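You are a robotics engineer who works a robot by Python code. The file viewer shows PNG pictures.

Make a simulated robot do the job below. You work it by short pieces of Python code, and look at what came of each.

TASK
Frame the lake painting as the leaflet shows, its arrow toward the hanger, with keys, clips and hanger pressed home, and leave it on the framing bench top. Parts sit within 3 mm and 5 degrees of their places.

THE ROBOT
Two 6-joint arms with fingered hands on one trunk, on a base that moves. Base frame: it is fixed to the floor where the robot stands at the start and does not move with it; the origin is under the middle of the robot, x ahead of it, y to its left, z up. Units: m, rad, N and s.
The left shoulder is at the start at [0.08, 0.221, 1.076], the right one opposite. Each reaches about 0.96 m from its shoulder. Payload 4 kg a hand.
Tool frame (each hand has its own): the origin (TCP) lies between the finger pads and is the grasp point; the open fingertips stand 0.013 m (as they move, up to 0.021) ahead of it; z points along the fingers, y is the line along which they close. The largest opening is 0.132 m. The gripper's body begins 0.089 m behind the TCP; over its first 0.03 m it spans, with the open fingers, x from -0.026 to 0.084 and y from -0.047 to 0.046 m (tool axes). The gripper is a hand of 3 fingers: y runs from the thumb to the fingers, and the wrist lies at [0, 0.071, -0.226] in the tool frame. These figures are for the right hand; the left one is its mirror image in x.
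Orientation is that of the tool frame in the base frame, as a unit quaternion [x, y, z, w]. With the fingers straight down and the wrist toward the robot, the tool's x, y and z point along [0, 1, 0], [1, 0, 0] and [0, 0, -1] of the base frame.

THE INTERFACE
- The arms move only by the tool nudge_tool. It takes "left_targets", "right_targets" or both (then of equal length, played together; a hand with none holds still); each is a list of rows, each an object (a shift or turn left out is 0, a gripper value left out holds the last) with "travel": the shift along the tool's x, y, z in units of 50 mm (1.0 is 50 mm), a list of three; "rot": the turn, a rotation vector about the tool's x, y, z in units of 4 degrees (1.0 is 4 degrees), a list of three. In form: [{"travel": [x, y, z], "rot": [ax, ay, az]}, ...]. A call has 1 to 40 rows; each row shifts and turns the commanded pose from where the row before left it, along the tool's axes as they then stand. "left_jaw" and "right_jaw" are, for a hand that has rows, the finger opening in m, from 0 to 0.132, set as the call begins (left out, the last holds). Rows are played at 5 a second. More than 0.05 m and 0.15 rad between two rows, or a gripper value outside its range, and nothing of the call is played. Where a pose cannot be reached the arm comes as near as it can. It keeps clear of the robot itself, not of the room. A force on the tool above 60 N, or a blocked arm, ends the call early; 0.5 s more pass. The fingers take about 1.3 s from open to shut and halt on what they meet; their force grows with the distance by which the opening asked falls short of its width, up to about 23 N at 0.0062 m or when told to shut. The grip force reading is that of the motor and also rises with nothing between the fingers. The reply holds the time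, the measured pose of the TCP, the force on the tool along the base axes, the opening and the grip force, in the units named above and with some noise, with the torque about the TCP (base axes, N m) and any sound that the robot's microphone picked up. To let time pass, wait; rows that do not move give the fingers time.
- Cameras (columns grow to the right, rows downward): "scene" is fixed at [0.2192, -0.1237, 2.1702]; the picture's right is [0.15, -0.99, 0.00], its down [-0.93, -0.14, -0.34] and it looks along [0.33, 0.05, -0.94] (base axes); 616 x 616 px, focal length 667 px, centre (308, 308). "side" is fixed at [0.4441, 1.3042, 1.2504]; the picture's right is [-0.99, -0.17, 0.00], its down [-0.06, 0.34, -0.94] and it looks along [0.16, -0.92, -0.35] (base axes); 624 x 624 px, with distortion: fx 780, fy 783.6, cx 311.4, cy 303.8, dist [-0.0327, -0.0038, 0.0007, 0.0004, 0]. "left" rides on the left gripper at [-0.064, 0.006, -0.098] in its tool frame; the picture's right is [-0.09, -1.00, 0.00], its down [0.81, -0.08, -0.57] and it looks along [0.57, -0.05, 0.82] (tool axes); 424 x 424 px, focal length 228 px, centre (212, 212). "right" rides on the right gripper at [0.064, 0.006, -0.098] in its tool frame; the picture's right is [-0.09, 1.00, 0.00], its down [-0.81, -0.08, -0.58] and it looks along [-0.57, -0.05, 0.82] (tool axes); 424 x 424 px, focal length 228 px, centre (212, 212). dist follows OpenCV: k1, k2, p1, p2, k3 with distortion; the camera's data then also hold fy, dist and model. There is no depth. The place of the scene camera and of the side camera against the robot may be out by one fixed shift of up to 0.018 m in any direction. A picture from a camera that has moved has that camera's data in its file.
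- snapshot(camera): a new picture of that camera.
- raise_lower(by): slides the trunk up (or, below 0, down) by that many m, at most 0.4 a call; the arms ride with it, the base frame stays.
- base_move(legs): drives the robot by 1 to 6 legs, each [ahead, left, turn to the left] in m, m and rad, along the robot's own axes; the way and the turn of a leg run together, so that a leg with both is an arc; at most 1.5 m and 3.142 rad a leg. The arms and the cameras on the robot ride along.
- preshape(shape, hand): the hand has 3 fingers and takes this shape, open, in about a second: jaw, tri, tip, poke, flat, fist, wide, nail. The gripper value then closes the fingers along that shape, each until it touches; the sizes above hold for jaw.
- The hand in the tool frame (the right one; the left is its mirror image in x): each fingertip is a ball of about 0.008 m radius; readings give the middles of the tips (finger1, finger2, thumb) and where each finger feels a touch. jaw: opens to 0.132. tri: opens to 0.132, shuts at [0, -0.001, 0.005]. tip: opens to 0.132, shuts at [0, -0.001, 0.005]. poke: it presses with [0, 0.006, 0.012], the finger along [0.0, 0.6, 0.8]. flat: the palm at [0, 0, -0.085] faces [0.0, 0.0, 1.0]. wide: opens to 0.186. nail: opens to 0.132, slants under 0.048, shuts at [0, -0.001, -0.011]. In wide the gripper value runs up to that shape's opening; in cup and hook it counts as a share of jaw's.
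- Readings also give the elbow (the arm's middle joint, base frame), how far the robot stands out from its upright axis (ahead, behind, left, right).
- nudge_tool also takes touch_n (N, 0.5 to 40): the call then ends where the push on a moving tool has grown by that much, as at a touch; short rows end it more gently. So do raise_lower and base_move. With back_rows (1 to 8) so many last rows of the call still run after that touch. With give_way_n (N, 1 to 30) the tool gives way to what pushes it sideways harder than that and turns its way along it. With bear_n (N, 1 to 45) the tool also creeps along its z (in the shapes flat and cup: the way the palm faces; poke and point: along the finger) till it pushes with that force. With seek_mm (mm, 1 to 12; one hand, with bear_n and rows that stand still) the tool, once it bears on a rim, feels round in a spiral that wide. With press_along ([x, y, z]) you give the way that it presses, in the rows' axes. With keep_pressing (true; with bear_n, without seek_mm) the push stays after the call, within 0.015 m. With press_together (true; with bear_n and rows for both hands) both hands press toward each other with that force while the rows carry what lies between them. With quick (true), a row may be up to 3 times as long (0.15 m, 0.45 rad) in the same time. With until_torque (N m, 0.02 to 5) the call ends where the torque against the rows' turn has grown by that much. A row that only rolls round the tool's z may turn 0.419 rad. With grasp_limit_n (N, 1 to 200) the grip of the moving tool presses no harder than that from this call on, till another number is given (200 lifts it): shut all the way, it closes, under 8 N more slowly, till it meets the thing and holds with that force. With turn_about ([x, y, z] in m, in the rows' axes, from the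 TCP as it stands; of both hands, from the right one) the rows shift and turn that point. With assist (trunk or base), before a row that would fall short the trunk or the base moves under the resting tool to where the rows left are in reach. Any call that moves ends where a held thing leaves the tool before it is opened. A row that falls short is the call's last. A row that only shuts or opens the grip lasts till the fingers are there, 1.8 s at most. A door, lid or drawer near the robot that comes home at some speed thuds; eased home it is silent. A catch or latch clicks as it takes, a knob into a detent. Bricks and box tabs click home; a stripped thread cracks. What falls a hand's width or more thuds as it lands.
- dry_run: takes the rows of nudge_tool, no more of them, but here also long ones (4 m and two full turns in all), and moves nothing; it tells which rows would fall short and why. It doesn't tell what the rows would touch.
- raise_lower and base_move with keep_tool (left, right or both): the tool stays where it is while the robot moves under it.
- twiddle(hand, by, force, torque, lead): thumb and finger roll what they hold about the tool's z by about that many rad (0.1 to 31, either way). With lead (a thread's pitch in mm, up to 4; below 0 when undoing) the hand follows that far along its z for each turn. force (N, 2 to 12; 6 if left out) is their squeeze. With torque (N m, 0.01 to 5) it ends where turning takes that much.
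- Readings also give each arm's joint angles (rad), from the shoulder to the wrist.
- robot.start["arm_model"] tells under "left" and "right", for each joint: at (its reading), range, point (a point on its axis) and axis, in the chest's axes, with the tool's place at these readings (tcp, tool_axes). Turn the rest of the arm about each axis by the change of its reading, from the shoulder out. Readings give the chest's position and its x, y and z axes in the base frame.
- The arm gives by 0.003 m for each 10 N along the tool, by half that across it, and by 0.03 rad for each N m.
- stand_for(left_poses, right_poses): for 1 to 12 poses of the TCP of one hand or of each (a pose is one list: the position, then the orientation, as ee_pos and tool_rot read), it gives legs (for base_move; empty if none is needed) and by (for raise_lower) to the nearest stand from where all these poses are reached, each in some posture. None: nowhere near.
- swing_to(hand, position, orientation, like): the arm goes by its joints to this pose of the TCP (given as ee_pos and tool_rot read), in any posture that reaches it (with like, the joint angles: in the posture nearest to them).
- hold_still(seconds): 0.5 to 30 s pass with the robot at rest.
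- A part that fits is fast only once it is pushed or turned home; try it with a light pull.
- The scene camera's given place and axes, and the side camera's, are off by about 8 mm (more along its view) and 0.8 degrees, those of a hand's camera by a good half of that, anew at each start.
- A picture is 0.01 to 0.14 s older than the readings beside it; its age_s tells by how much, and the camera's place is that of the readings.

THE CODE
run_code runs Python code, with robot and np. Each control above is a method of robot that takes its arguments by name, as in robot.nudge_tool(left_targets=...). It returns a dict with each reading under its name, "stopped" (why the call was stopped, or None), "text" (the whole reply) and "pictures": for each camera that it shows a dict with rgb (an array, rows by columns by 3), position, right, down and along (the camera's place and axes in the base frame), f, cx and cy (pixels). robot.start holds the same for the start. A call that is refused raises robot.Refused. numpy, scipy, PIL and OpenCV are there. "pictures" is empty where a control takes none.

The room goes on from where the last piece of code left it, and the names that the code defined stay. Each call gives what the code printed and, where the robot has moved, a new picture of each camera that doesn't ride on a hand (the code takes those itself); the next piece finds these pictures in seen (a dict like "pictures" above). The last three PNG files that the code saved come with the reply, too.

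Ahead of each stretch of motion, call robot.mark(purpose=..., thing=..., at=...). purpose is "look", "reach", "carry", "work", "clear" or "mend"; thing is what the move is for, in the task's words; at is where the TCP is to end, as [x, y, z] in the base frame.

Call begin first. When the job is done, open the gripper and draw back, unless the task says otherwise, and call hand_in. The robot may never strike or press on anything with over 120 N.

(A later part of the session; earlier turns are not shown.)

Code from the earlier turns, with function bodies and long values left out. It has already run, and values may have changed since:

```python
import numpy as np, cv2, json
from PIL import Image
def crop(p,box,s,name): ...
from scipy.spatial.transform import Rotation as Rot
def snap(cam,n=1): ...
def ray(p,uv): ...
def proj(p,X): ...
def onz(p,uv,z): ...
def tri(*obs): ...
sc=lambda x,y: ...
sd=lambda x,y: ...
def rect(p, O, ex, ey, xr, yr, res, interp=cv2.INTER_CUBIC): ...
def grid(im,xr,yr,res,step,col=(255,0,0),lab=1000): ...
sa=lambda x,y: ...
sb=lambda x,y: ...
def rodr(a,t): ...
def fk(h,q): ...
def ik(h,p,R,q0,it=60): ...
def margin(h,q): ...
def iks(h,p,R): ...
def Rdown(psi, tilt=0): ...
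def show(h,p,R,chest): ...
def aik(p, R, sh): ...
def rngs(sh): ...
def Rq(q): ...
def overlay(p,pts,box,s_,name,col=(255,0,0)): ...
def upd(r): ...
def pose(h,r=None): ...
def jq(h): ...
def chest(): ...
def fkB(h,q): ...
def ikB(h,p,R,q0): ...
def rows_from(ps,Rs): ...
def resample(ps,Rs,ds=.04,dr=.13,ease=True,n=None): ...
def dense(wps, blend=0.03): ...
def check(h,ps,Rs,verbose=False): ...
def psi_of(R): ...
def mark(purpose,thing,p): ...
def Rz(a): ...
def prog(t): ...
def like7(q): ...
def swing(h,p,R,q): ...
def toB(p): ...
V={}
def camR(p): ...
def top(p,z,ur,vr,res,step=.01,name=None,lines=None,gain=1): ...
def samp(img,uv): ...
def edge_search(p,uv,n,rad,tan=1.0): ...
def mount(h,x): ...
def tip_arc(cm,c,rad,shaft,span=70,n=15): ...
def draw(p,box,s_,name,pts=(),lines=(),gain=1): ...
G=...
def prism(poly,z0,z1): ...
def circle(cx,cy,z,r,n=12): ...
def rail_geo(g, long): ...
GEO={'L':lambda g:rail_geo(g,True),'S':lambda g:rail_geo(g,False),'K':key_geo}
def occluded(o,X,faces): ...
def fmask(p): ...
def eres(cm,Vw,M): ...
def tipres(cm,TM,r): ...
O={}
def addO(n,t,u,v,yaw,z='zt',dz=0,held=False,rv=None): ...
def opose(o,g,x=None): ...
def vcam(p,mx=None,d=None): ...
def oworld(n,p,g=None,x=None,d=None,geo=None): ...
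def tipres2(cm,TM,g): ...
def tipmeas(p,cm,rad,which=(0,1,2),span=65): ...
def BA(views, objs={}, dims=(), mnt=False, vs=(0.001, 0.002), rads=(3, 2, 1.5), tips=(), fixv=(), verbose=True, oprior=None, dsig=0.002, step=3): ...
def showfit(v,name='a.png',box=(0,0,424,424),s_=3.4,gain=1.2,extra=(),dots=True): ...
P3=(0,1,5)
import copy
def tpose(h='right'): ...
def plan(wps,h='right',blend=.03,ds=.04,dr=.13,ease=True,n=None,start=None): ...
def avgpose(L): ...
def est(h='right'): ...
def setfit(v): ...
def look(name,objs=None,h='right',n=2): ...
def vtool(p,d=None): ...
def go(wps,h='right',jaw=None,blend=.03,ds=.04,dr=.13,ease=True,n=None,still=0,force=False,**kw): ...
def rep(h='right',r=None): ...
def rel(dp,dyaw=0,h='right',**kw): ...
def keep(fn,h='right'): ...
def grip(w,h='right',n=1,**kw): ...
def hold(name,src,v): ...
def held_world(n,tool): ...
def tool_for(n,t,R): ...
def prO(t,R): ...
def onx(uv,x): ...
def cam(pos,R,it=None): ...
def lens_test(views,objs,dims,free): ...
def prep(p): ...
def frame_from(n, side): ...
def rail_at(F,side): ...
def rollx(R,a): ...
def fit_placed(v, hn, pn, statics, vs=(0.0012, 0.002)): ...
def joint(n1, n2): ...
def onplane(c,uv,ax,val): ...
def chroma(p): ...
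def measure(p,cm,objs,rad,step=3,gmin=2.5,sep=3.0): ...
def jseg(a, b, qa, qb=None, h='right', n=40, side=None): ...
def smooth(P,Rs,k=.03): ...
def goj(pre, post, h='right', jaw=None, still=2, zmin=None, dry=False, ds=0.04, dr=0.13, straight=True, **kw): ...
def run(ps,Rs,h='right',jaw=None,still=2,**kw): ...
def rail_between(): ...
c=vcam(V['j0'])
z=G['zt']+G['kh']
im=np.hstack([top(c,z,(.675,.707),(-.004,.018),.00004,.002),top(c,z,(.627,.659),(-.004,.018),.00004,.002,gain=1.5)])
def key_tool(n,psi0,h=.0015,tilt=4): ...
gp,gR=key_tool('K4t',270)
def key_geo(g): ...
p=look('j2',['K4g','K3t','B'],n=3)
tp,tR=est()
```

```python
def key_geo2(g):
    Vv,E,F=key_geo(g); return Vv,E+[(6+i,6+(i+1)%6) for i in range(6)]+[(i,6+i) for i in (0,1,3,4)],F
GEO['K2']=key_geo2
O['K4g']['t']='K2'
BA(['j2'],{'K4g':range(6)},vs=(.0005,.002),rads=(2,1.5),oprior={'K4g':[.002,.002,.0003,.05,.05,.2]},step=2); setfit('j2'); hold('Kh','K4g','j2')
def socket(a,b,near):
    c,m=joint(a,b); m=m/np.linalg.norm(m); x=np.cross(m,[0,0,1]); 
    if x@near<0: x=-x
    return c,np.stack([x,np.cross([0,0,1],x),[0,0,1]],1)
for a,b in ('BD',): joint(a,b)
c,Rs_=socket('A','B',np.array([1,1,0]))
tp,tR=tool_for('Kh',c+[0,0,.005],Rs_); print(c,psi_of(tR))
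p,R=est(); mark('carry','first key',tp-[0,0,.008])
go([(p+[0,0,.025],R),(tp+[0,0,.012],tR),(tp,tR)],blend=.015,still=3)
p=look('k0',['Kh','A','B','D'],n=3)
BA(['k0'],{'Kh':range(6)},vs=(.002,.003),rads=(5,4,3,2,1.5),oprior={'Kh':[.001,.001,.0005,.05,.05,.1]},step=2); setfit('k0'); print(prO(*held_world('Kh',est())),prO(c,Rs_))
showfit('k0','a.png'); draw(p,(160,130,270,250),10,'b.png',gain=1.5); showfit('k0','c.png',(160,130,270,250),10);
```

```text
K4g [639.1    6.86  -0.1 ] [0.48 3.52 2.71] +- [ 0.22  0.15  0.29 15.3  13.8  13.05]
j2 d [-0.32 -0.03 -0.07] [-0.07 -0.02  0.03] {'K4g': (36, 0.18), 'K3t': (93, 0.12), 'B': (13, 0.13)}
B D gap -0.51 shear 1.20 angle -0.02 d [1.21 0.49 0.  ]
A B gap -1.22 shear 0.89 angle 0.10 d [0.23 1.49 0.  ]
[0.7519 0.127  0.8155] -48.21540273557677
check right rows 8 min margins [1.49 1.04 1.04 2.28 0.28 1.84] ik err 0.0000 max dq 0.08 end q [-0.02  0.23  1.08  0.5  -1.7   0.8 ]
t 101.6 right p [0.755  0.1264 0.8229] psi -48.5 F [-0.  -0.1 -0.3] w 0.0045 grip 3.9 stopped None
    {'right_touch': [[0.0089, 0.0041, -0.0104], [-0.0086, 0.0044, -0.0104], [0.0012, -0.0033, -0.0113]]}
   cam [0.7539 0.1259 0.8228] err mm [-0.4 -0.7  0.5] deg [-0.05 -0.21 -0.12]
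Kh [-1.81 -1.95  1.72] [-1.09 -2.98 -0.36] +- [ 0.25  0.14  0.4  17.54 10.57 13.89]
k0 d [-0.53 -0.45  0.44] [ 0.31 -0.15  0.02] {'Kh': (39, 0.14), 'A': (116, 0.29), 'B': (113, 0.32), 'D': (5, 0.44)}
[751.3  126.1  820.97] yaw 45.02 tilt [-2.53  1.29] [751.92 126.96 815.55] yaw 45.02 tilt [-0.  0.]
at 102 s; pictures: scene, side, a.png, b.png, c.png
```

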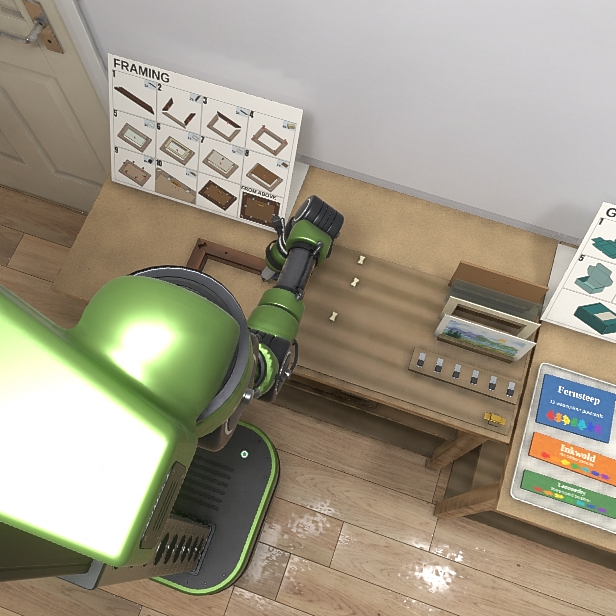

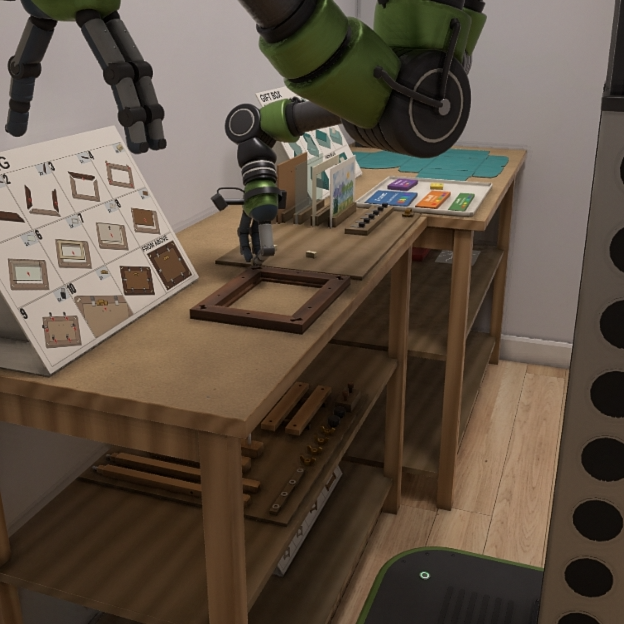

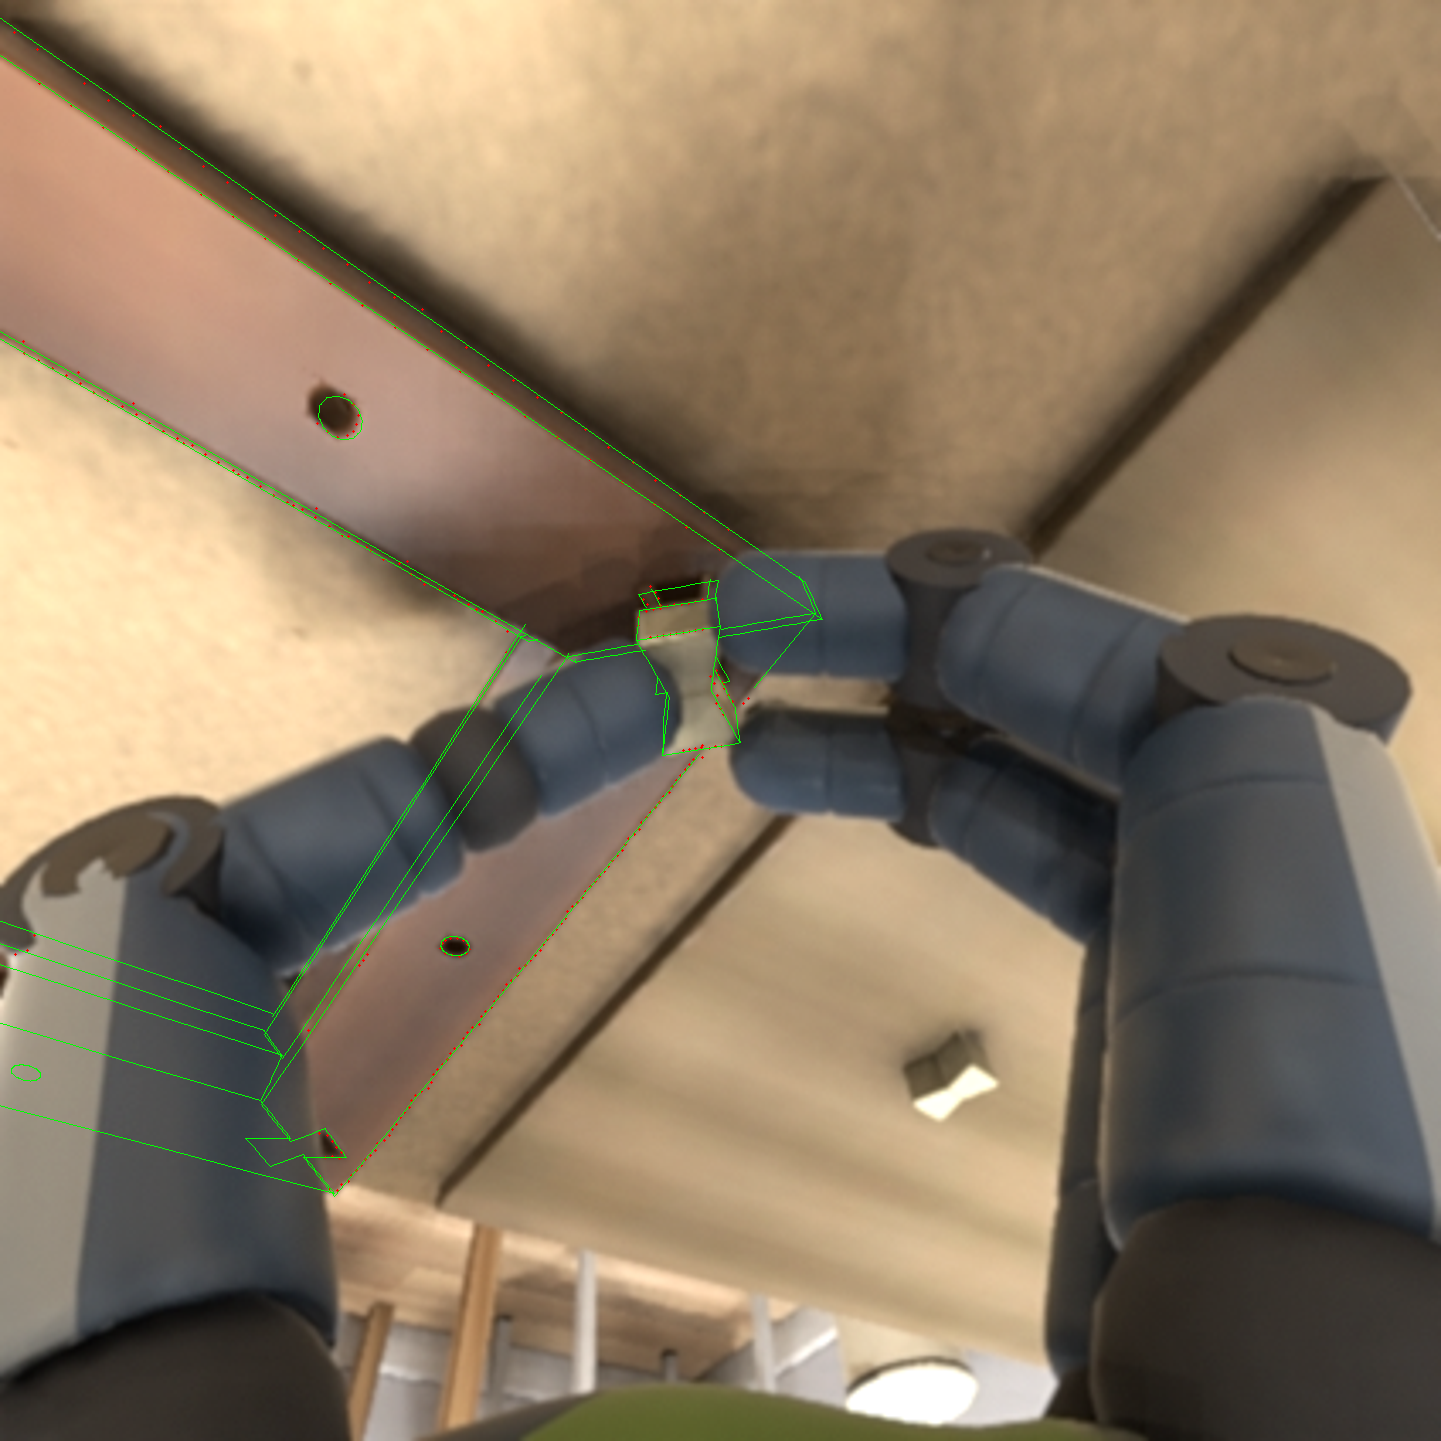

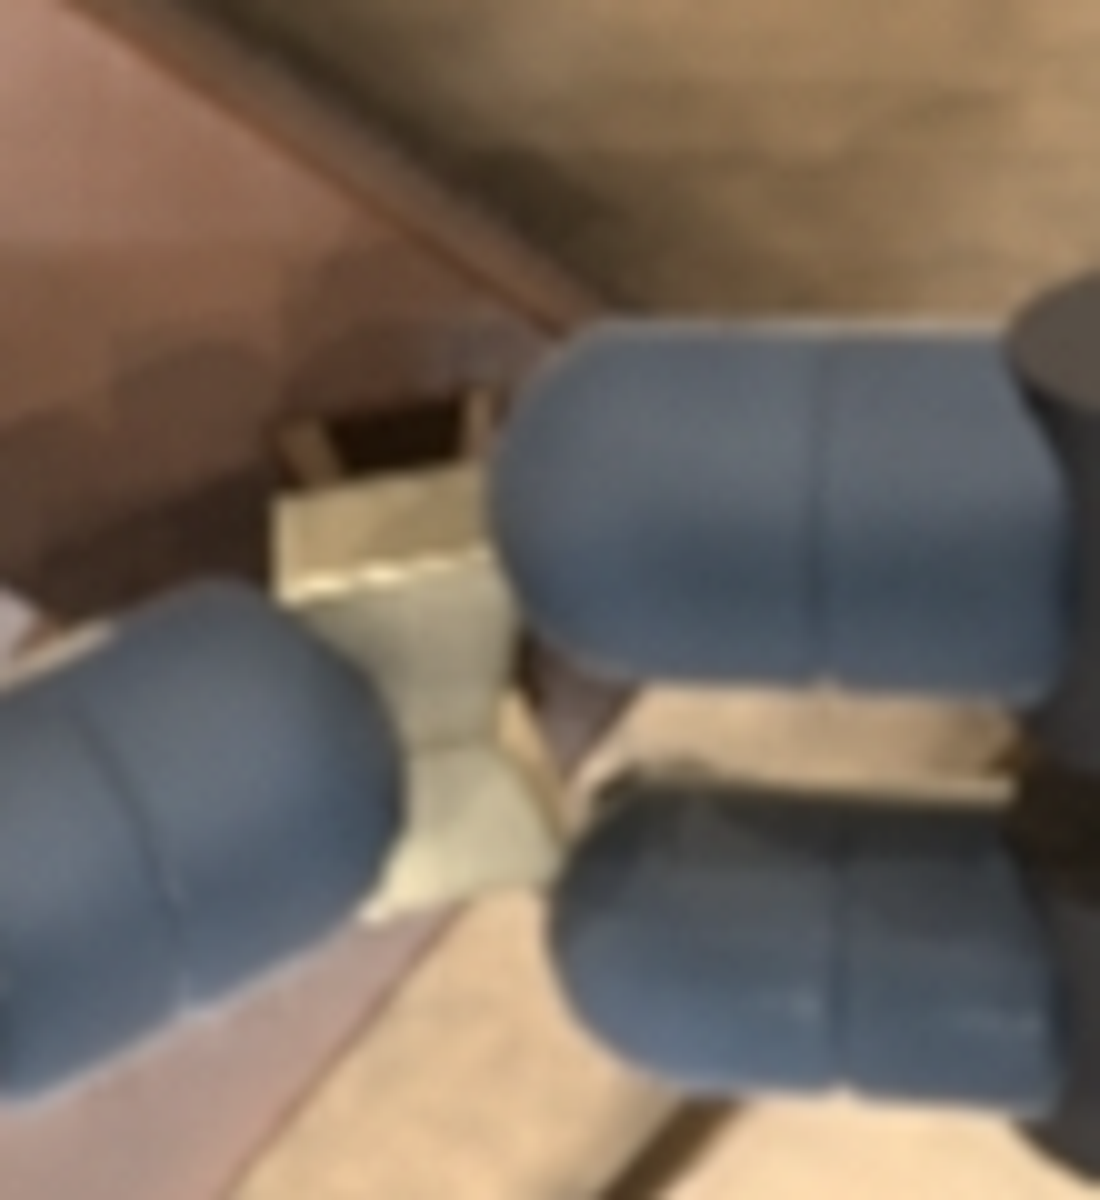

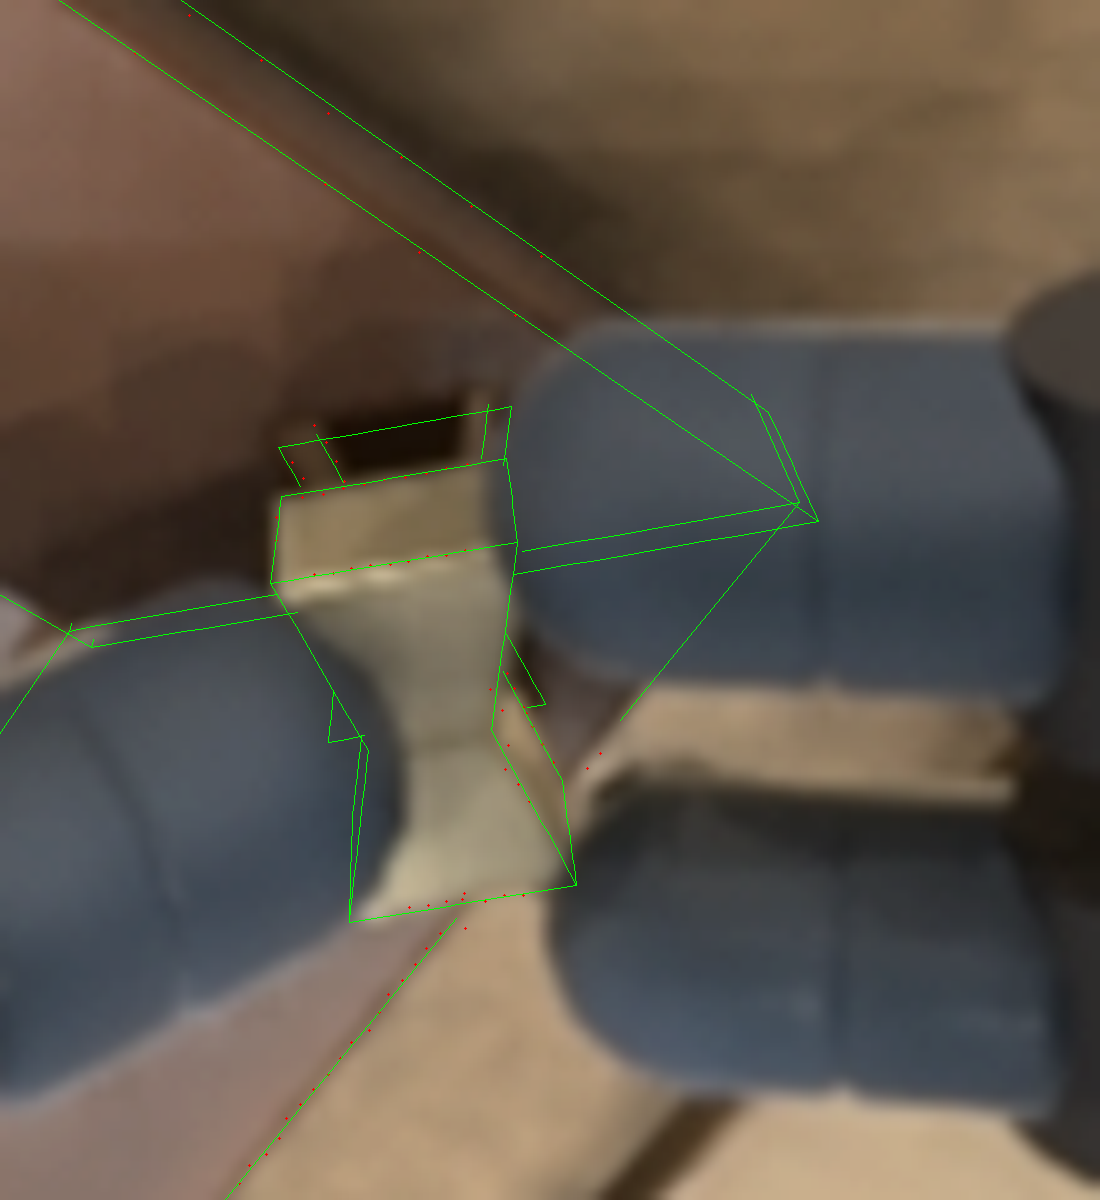

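```python
G['kc']=.001; G['ki']=0.0
def key_geo2(g):
    l,a,b,h,i=g['kl'],g['ka'],g['kb'],g['kh'],g['ki']
    P=lambda l,a,b:[(l,-b),(l,b),(0,a),(-l,b),(-l,-b),(0,-a)]
    Vv=[(x,y,h) for x,y in P(l,a,b)]+[(x,y,g['kc']) for x,y in P(l-i,a-i,b-i*1.35)]
    _,E,F=key_geo(g); return np.array(Vv),E+[(6+i,6+(i+1)%6) for i in range(6)]+[(i,6+i) for i in (0,1,3,4)],F
GEO['K2']=key_geo2
ims=[]
for v,n in (('c1','K3t'),('j1','K4t'),('g0','K2t'),('a2','K4t'),('e0','K3t'),('k0','K3t')):
    c=vcam(V[v]); t,R=opose(O[n],G); uv=proj(c,t+[0,0,.005]); s=9; box=tuple(int(x) for x in (uv[0]-26,uv[1]-30,uv[0]+26,uv[1]+30))
    g=dict(G,kc=0); Vv,E,F=key_geo2(g); W=proj(c,Vv@R.T+t)
    ims.append(np.array(draw(V[v],box,s,None,pts=[(W,(0,255,0))],gain=1.5)))
Image.fromarray(np.vstack([np.hstack(ims[:3]),np.hstack(ims[3:])])).save('a.png')
V['i0']['objs']=['A','B','C','D']
O['A']['x'][:2]=[.7673,.2308];O['B']['x'][:2]=[.673,.112]
BA(['i0','h4','k0'],{n:P3 for n in 'ABD'},vs=(.0015,.002),rads=(4,3,2,1.5),oprior={n:[.001,.001,1,1,1,.004] for n in 'ABCD'}); setfit('k0')
for a,b in ('AB','BD'): joint(a,b)
showfit('k0','b.png',(0,0,270,370),4);
```

```text
Traceback (most recent call last):
  File "code71", line 14, in <module>
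    Image.fromarray(np.vstack([np.hstack(ims[:3]),np.hstack(ims[3:])])).save('a.png')
                                                  ~~~~~~~~~^^^^^^^^^
ValueError: all the input array dimensions except for the concatenation axis must match exactly, but along dimension 0, the array at index 0 has size 540 and the array at index 1 has size 531
at 102 s; pictures: none, as the robot has not moved
```

```python
ims=[cv2.resize(i,(468,540)) for i in ims]
Image.fromarray(np.vstack([np.hstack(ims[:3]),np.hstack(ims[3:])])).save('a.png')
V['i0']['objs']=['A','B','C','D']
O['A']['x'][:2]=[.7673,.2308];O['B']['x'][:2]=[.673,.112]
BA(['i0','h4','k0'],{n:P3 for n in 'ABD'},vs=(.0015,.002),rads=(4,3,2,1.5),oprior={n:[.001,.001,1,1,1,.004] for n in 'ABCD'}); setfit('k0')
for a,b in ('AB','BD'): joint(a,b)
showfit('k0','b.png',(0,0,270,370),4);
```

```text
A [767.62 230.14   0.  ] [ 0.    0.   90.01] +- [0.5  0.27 1.58]
B [672.7  111.29   0.  ] [0.   0.   0.09] +- [0.51 0.27 1.64]
D [579.7  231.35   0.  ] [  0.     0.   -90.03] +- [0.5  0.27 1.31]
i0 d [ 0.69 -0.32  0.86] [-0.05  0.02  0.09] {'A': (204, 0.11), 'B': (159, 0.14), 'C': (9, 0.1), 'D': (114, 0.21)}
h4 d [-0.75 -0.08  0.34] [ 0.14  0.02 -0.03] {'A': (19, 0.08), 'B': (139, 0.12), 'D': (243, 0.16)}
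k0 d [ 0.56 -1.4   1.44] [ 0.1  -0.12 -0.03] {'Kh': (25, 0.31), 'A': (115, 0.25), 'B': (82, 0.29), 'D': (5, 0.28)}
A B gap 0.30 shear 0.96 angle 0.08 d [-0.89  0.47  0.  ]
B D gap -0.03 shear 1.43 angle -0.12 d [1.03 0.99 0.  ]
at 102 s; pictures: a.png, b.png
```

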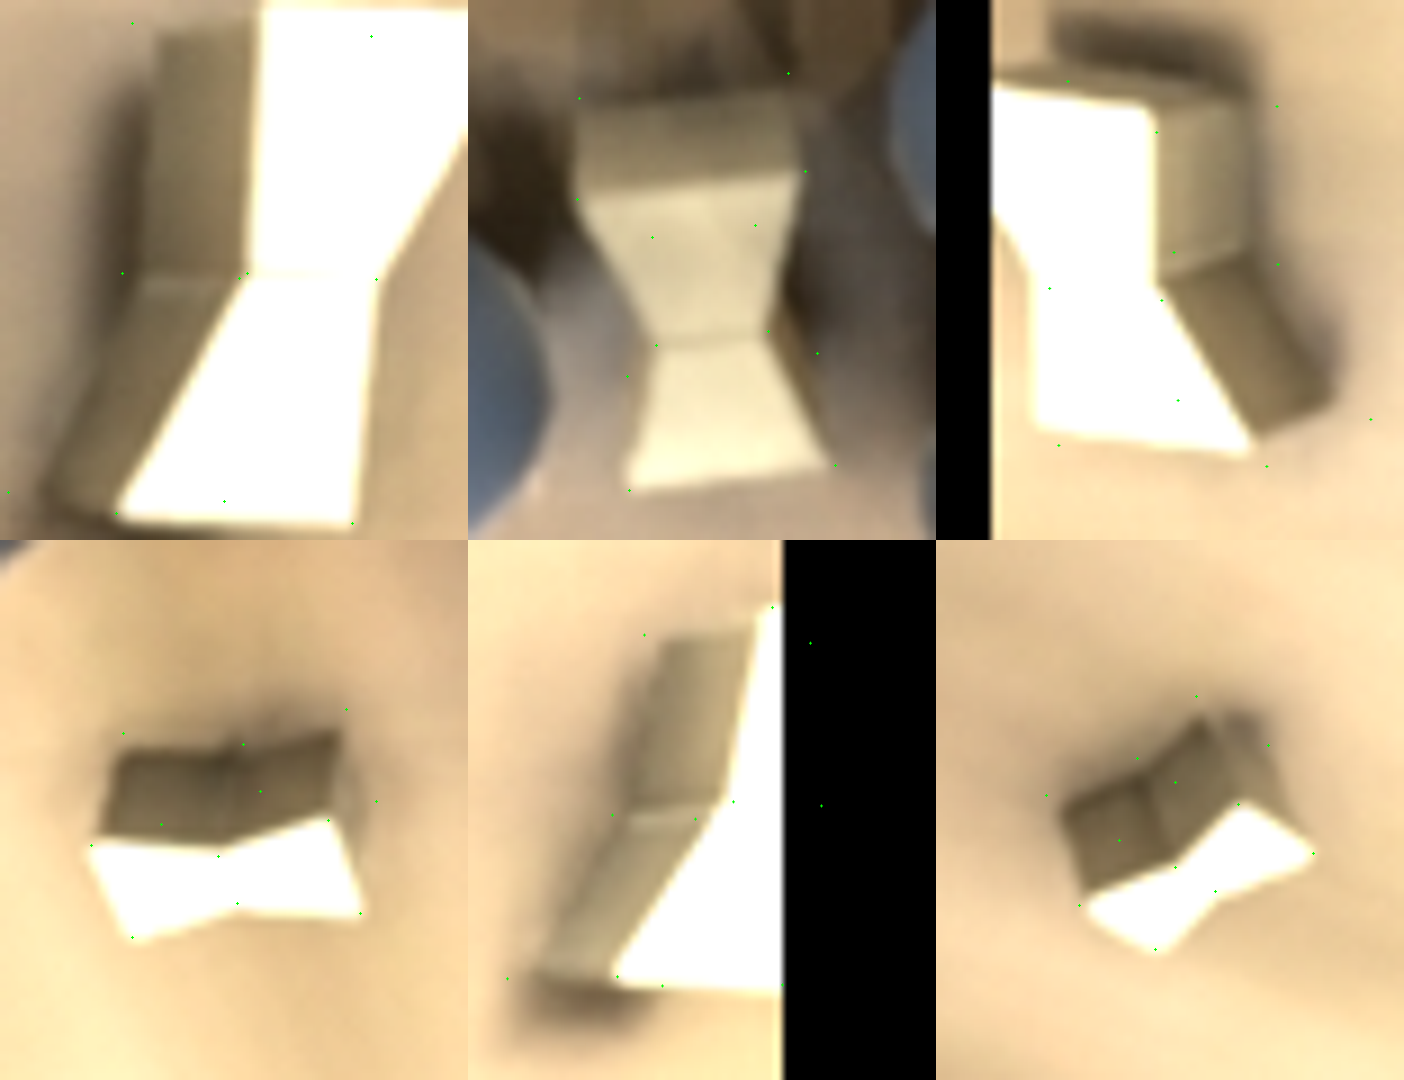

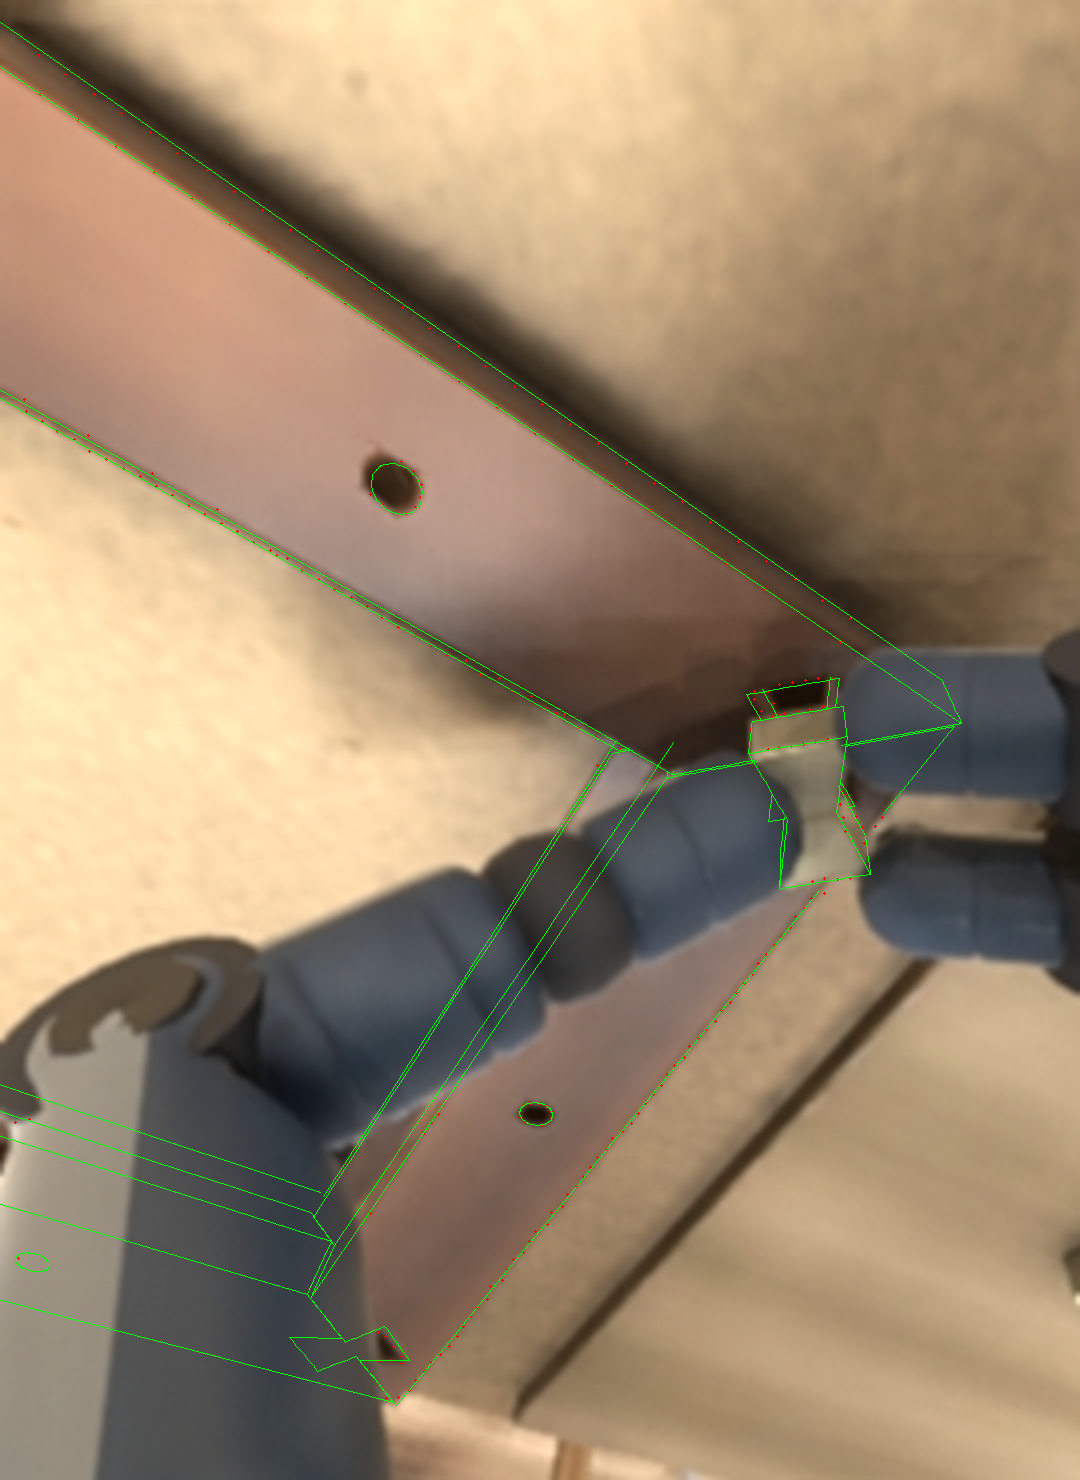

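```python
import inspect
G['kc']=0.002
print({k:(V[k].keys() if isinstance(V[k],dict) else type(V[k])) for k in ['k0']})
for k in ['j0','j1','j2','k0']: print(k, V[k].get('objs'), V[k].get('d'))
BA(['k0'],{'Kh':(0,1,2,3,4,5)},vs=(0.001,0.002))
setfit('k0')
showfit('k0','a.png',box=(120,120,320,320),s_=5)
crop(V['k0'],(120,120,320,320),5,'b.png')
print(prO(*held_world('Kh',est())))
print(socket('A','B',np.array([1,1,0])))
```

```text
{'k0': dict_keys(['position', 'right', 'down', 'along', 'f', 'cx', 'cy', 'age_s', 'rgb', 'tp', 'tR', 'tips', 'h', 'w', 'shape', 'objs', 'q', 'cmd', 'base', 'fm', 'imf1.7', 'ch', 'd', 'MS'])}
j0 ['K4t', 'K3t', 'B', 'D'] [ 0.      0.0002 -0.001  -0.0017 -0.0002  0.0007]
j1 ['K4t', 'K3t', 'B'] [-0.0002 -0.0002 -0.0005  0.0017 -0.0001  0.0016]
j2 ['K4g', 'K3t', 'B'] [-0.0003 -0.     -0.0001 -0.0011 -0.0004  0.0005]
k0 ['Kh', 'A', 'B', 'D'] [ 0.0006 -0.0014  0.0014  0.0017 -0.0021 -0.0005]
Kh [-0.02 -1.77  0.14] [0.28 0.28 0.54] +- [ 0.55  0.23  0.94 25.2  15.43 16.23]
k0 d [ 0.56 -1.41  1.4 ] [ 0.1  -0.11 -0.03] {'Kh': (22, 0.09), 'A': (114, 0.24), 'B': (83, 0.3), 'D': (5, 0.28)}
[753.67 126.22 823.63] yaw 44.42 tilt [ 0.52 -0.21]
A B gap 0.30 shear 0.96 angle 0.08 d [-0.89  0.47  0.  ]
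(array([0.7523, 0.1261, 0.8155]), array([[ 0.7065, -0.7077,  0.    ],
       [ 0.7077,  0.7065,  0.    ],
       [-0.    ,  0.    ,  1.    ]]))
at 102 s; pictures: a.png, b.png
```

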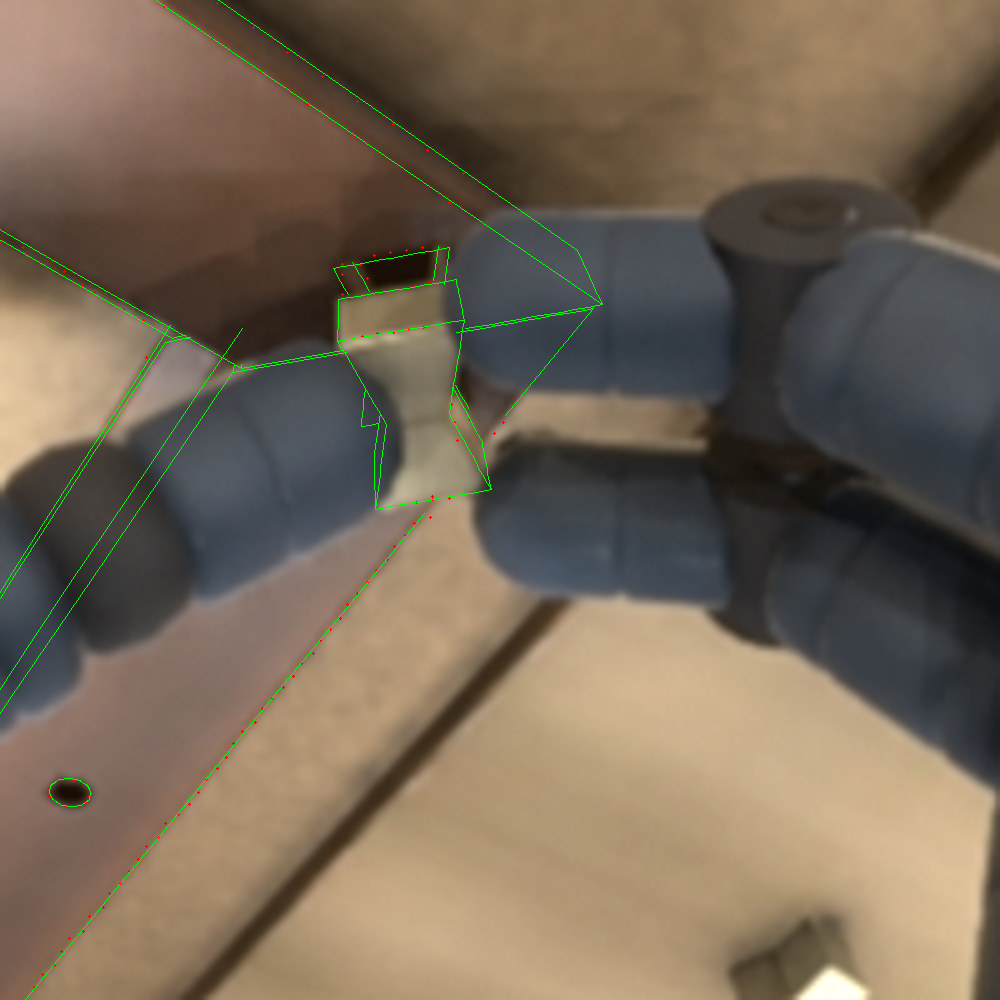

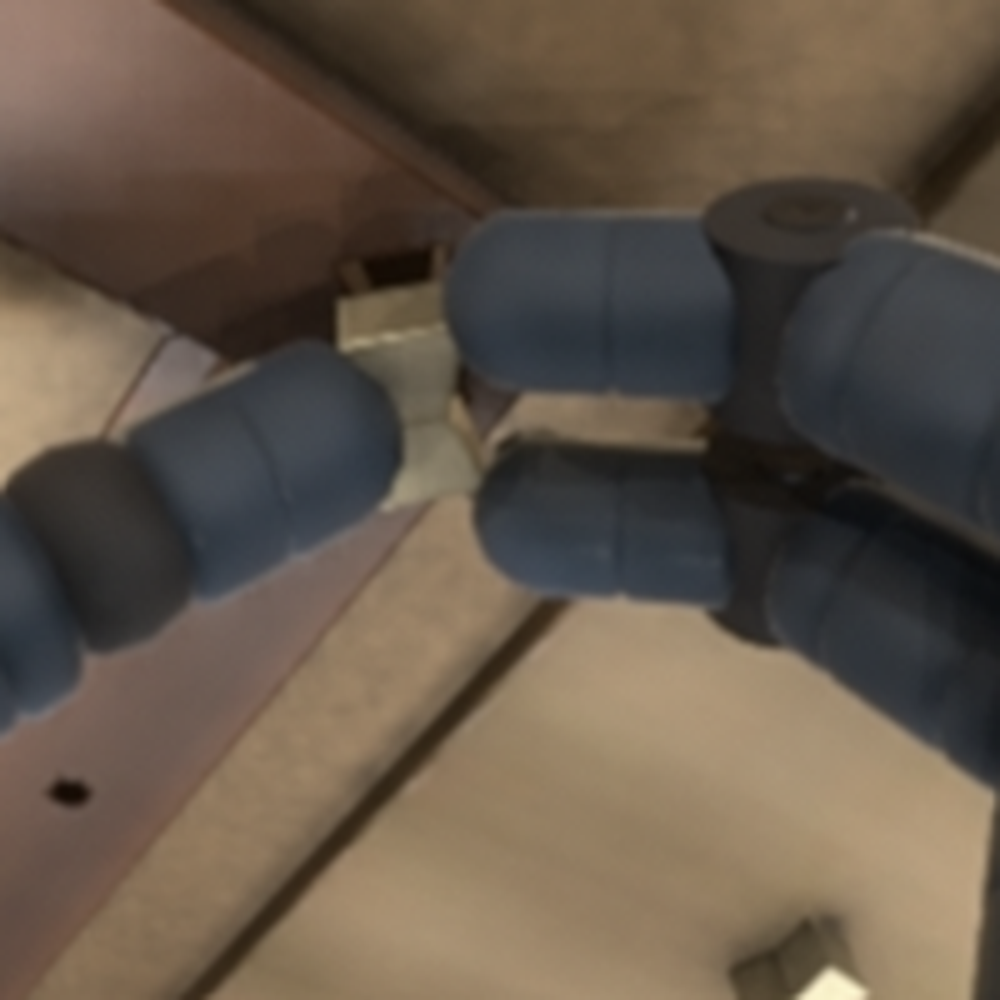

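```python
O['Kh']['x'][:3]+=np.array([-0.57,-0.05,0.82])*0.0004
ts,Rs_=socket('A','B',np.array([1,1,0]))
pt,Rt=tool_for('Kh',ts+np.array([0,0,0.002]),Rs_)
print(np.round(pt,4),np.round(est()[0],4), np.degrees(Rot.from_matrix(Rt@est()[1].T).as_rotvec()) if 'Rot' in globals() else None)
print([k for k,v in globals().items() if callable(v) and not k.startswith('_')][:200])
```

```text
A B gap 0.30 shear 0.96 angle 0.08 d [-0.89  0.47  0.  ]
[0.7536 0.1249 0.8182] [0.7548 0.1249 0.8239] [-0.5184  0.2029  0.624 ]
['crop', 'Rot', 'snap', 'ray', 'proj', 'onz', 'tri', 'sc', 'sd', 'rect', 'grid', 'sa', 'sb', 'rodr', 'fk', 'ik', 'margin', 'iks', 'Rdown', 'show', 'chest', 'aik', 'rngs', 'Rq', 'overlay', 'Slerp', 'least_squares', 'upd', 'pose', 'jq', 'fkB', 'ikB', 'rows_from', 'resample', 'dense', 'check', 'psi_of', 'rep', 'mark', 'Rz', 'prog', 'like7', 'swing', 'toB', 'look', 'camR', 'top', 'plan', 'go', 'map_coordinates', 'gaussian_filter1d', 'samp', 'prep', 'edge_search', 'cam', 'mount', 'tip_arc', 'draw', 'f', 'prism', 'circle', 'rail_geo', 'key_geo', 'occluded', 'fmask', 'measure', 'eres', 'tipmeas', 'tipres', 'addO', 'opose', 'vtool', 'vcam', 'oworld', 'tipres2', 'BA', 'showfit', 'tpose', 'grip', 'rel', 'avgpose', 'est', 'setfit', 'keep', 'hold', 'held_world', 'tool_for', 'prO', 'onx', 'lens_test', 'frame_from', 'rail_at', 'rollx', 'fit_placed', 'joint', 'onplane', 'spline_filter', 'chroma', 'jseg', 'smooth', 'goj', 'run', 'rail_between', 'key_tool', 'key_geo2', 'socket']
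at 102 s; pictures: none, as the robot has not moved
```

```python
mark('carry','butterfly key into far right corner socket',pt)
r=go([(pt,Rt)],n=3,still=2,ease=False)
rep()
look('k1',['Kh','A','B'])
BA(['k1'],{},vs=(0.001,0.002))
setfit('k1')
showfit('k1','a.png',box=(150,140,260,250),s_=9)
crop(V['k1'],(150,140,260,250),9,'b.png')
print(prO(*held_world('Kh',est())))
```

```text
check right rows 3 min margins [1.85 1.37 1.03 2.36 0.31 2.21] ik err 0.0000 max dq 0.02 end q [-0.02  0.23  1.06  0.49 -1.69  0.79]
t 102.9 right p [0.7531 0.1272 0.8178] psi -47.6 F [ 0.3 -0.2  0. ] w 0.0045 grip 4.1 stopped None
    {'right_touch': [[0.0087, 0.0036, -0.0097], [-0.0084, 0.0048, -0.0104], [0.0008, -0.0041, -0.0116]]}
   cam [0.7534 0.1251 0.8175] err mm [-0.2  0.2 -0.7] deg [-0.26  0.17  0.04]
t 102.9 right p [0.7531 0.1272 0.8178] psi -47.6 F [ 0.3 -0.2  0. ] w 0.0045 grip 4.1 stopped None
    {'right_touch': [[0.0087, 0.0036, -0.0097], [-0.0084, 0.0048, -0.0104], [0.0008, -0.0041, -0.0116]]}
k1 d [0.8  0.07 0.58] [ 0.04 -0.04  0.04] {'Kh': (14, 0.13), 'A': (93, 0.24), 'B': (95, 0.17)}
[752.95 126.49 817.89] yaw 45.10 tilt [-0.07  0.03]
at 103 s; pictures: scene, side, a.png, b.png
```

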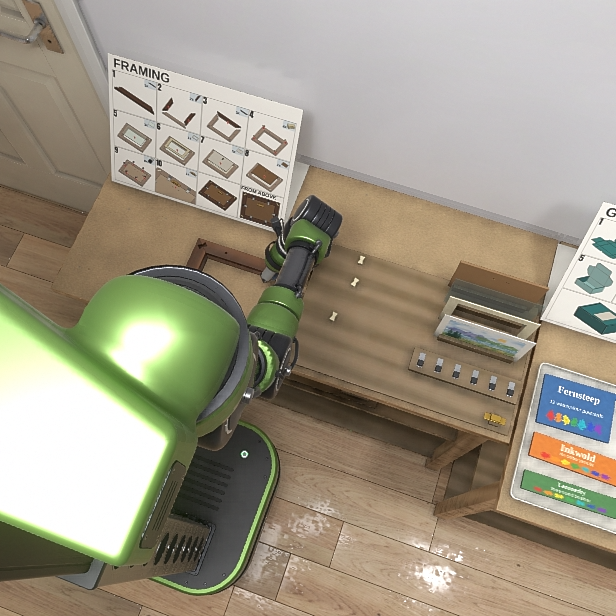

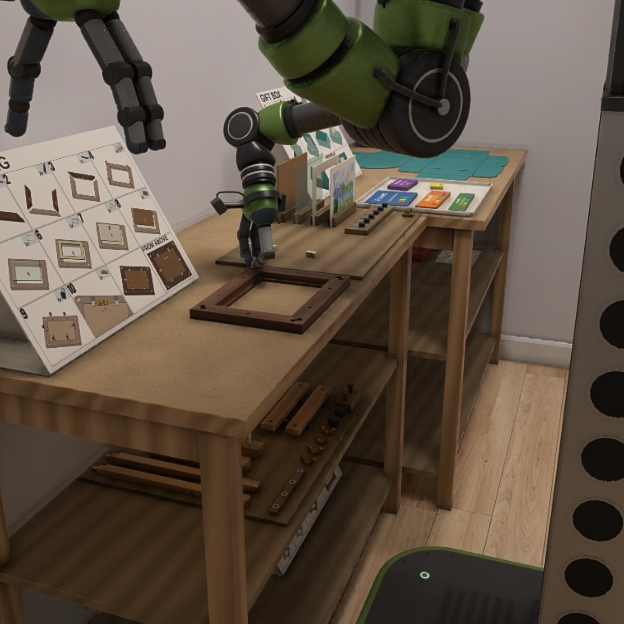

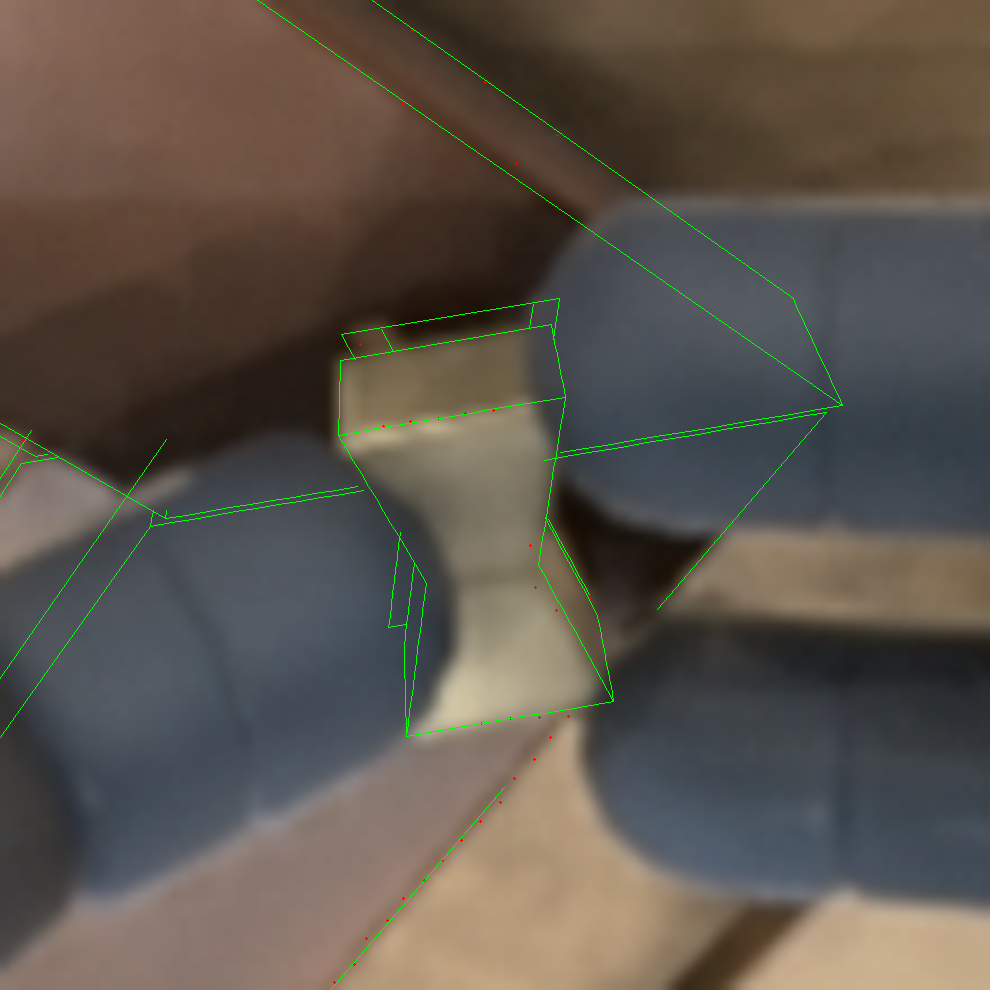

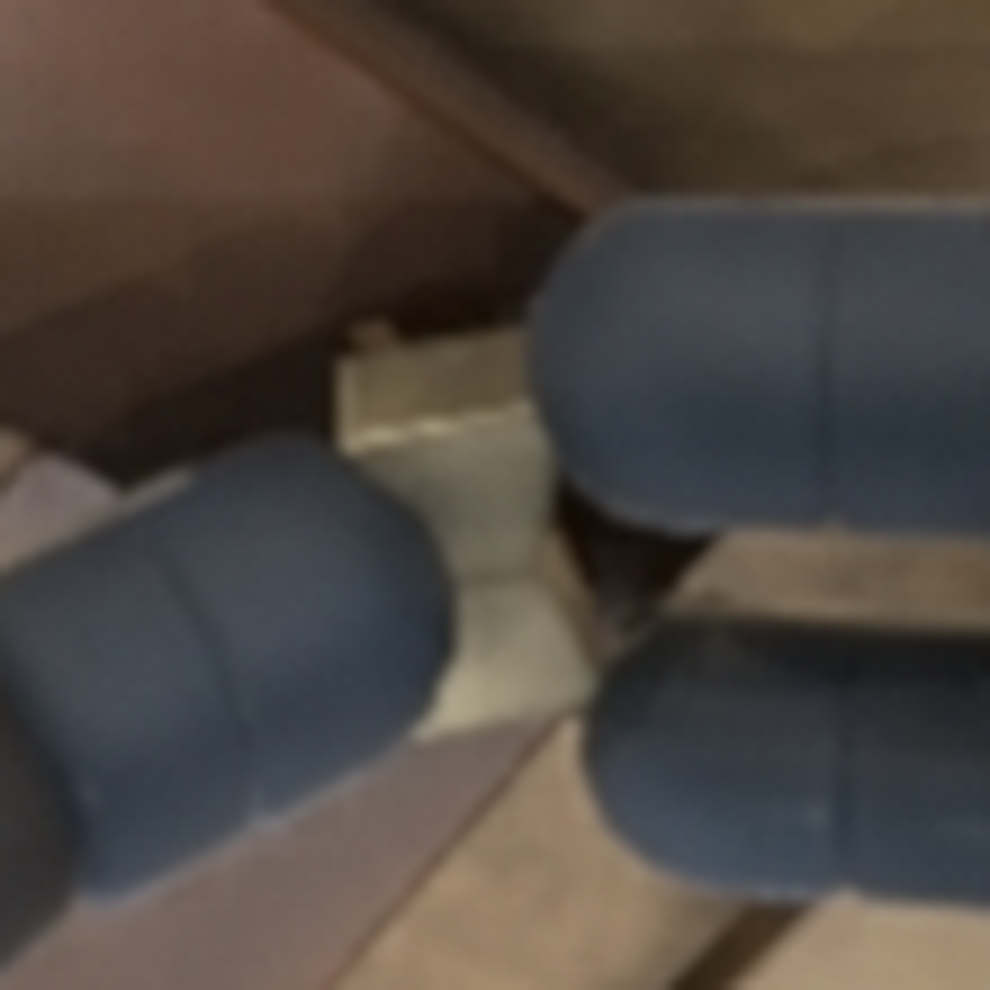

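```python
p1,R1=tool_for('Kh',ts+np.array([0,0,0.0015]),Rs_)
p2,R2=tool_for('Kh',ts+np.array([0,0,-0.005]),Rs_)
mark('carry','butterfly key into far right corner socket',p2)
r=go([(p1,R1),(p2,R2)],ds=0.0012,blend=0.0,ease=False,touch_n=3)
print(r['text'][-600:])
look('k2',['Kh','A','B'])
BA(['k2'],{},vs=(0.001,0.002))
setfit('k2')
showfit('k2','a.png',box=(150,140,260,250),s_=9)
crop(V['k2'],(150,140,260,250),9,'b.png')
print(prO(*held_world('Kh',est())))
```

```text
check right rows 7 min margins [1.84 1.38 1.   2.37 0.32 2.21] ik err 0.0000 max dq 0.01 end q [-0.03  0.24  1.03  0.49 -1.66  0.78]
t 104.5 right p [0.7548 0.1259 0.8163] psi -47.6 F [-1.8 -1.4  1. ] w 0.0051 grip 3.8 stopped stopped in row 6 (right hand): the force on the tool changed by as much as was asked; the commanded pose now lies on the row's line, as far along as the tool got
    {'right_touch': [[0.0099, 0.004, -0.01], [-0.0078, 0.0044, -0.0097], [0.0008, -0.0035, -0.0105]], 'stopped in row 6 (right hand)': "the force on the tool changed by as much as was asked; the commanded pose now lies on the row's line, as far along as the tool got"}
   cam [0.7528 0.1263 0.8156] err mm [-0.8  1.3  4.4] deg [-0.2   0.18  0.09]
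]
right_joint angles: [-0.028, 0.227, 0.0, 1.065, 0.487, -1.682, 0.791]
right_elbow: [0.4684, -0.0125, 1.1804]
right joints allow a turn about the tool's z of: [2.094, -4.014]
trunk travel left (down, up): [-0.787, 0.053]
robot x, y, heading: [0.3082, 0.2382, -0.184]
stands out: [0.575, 0.29, 0.584, 0.293]
chest position: [0.3107, 0.2378, 1.5339]
chest axes: [[0.9832, -0.1826, -0.0019], [0.1826, 0.9832, -0.0006], [0.002, 0.0003, 1.0]]
stopped in row 6 (right hand): the force on the tool changed by as much as was asked; the commanded pose now lies on the row's line, as far along as the tool got
k2 d [ 0.9  -0.83  0.32] [ 0.08 -0.06 -0.02] {'Kh': (16, 0.68), 'A': (90, 0.36), 'B': (97, 0.18)}
[752.99 126.45 815.51] yaw 45.10 tilt [-0.13  0.12]
at 104 s; pictures: scene, side, a.png, b.png
```

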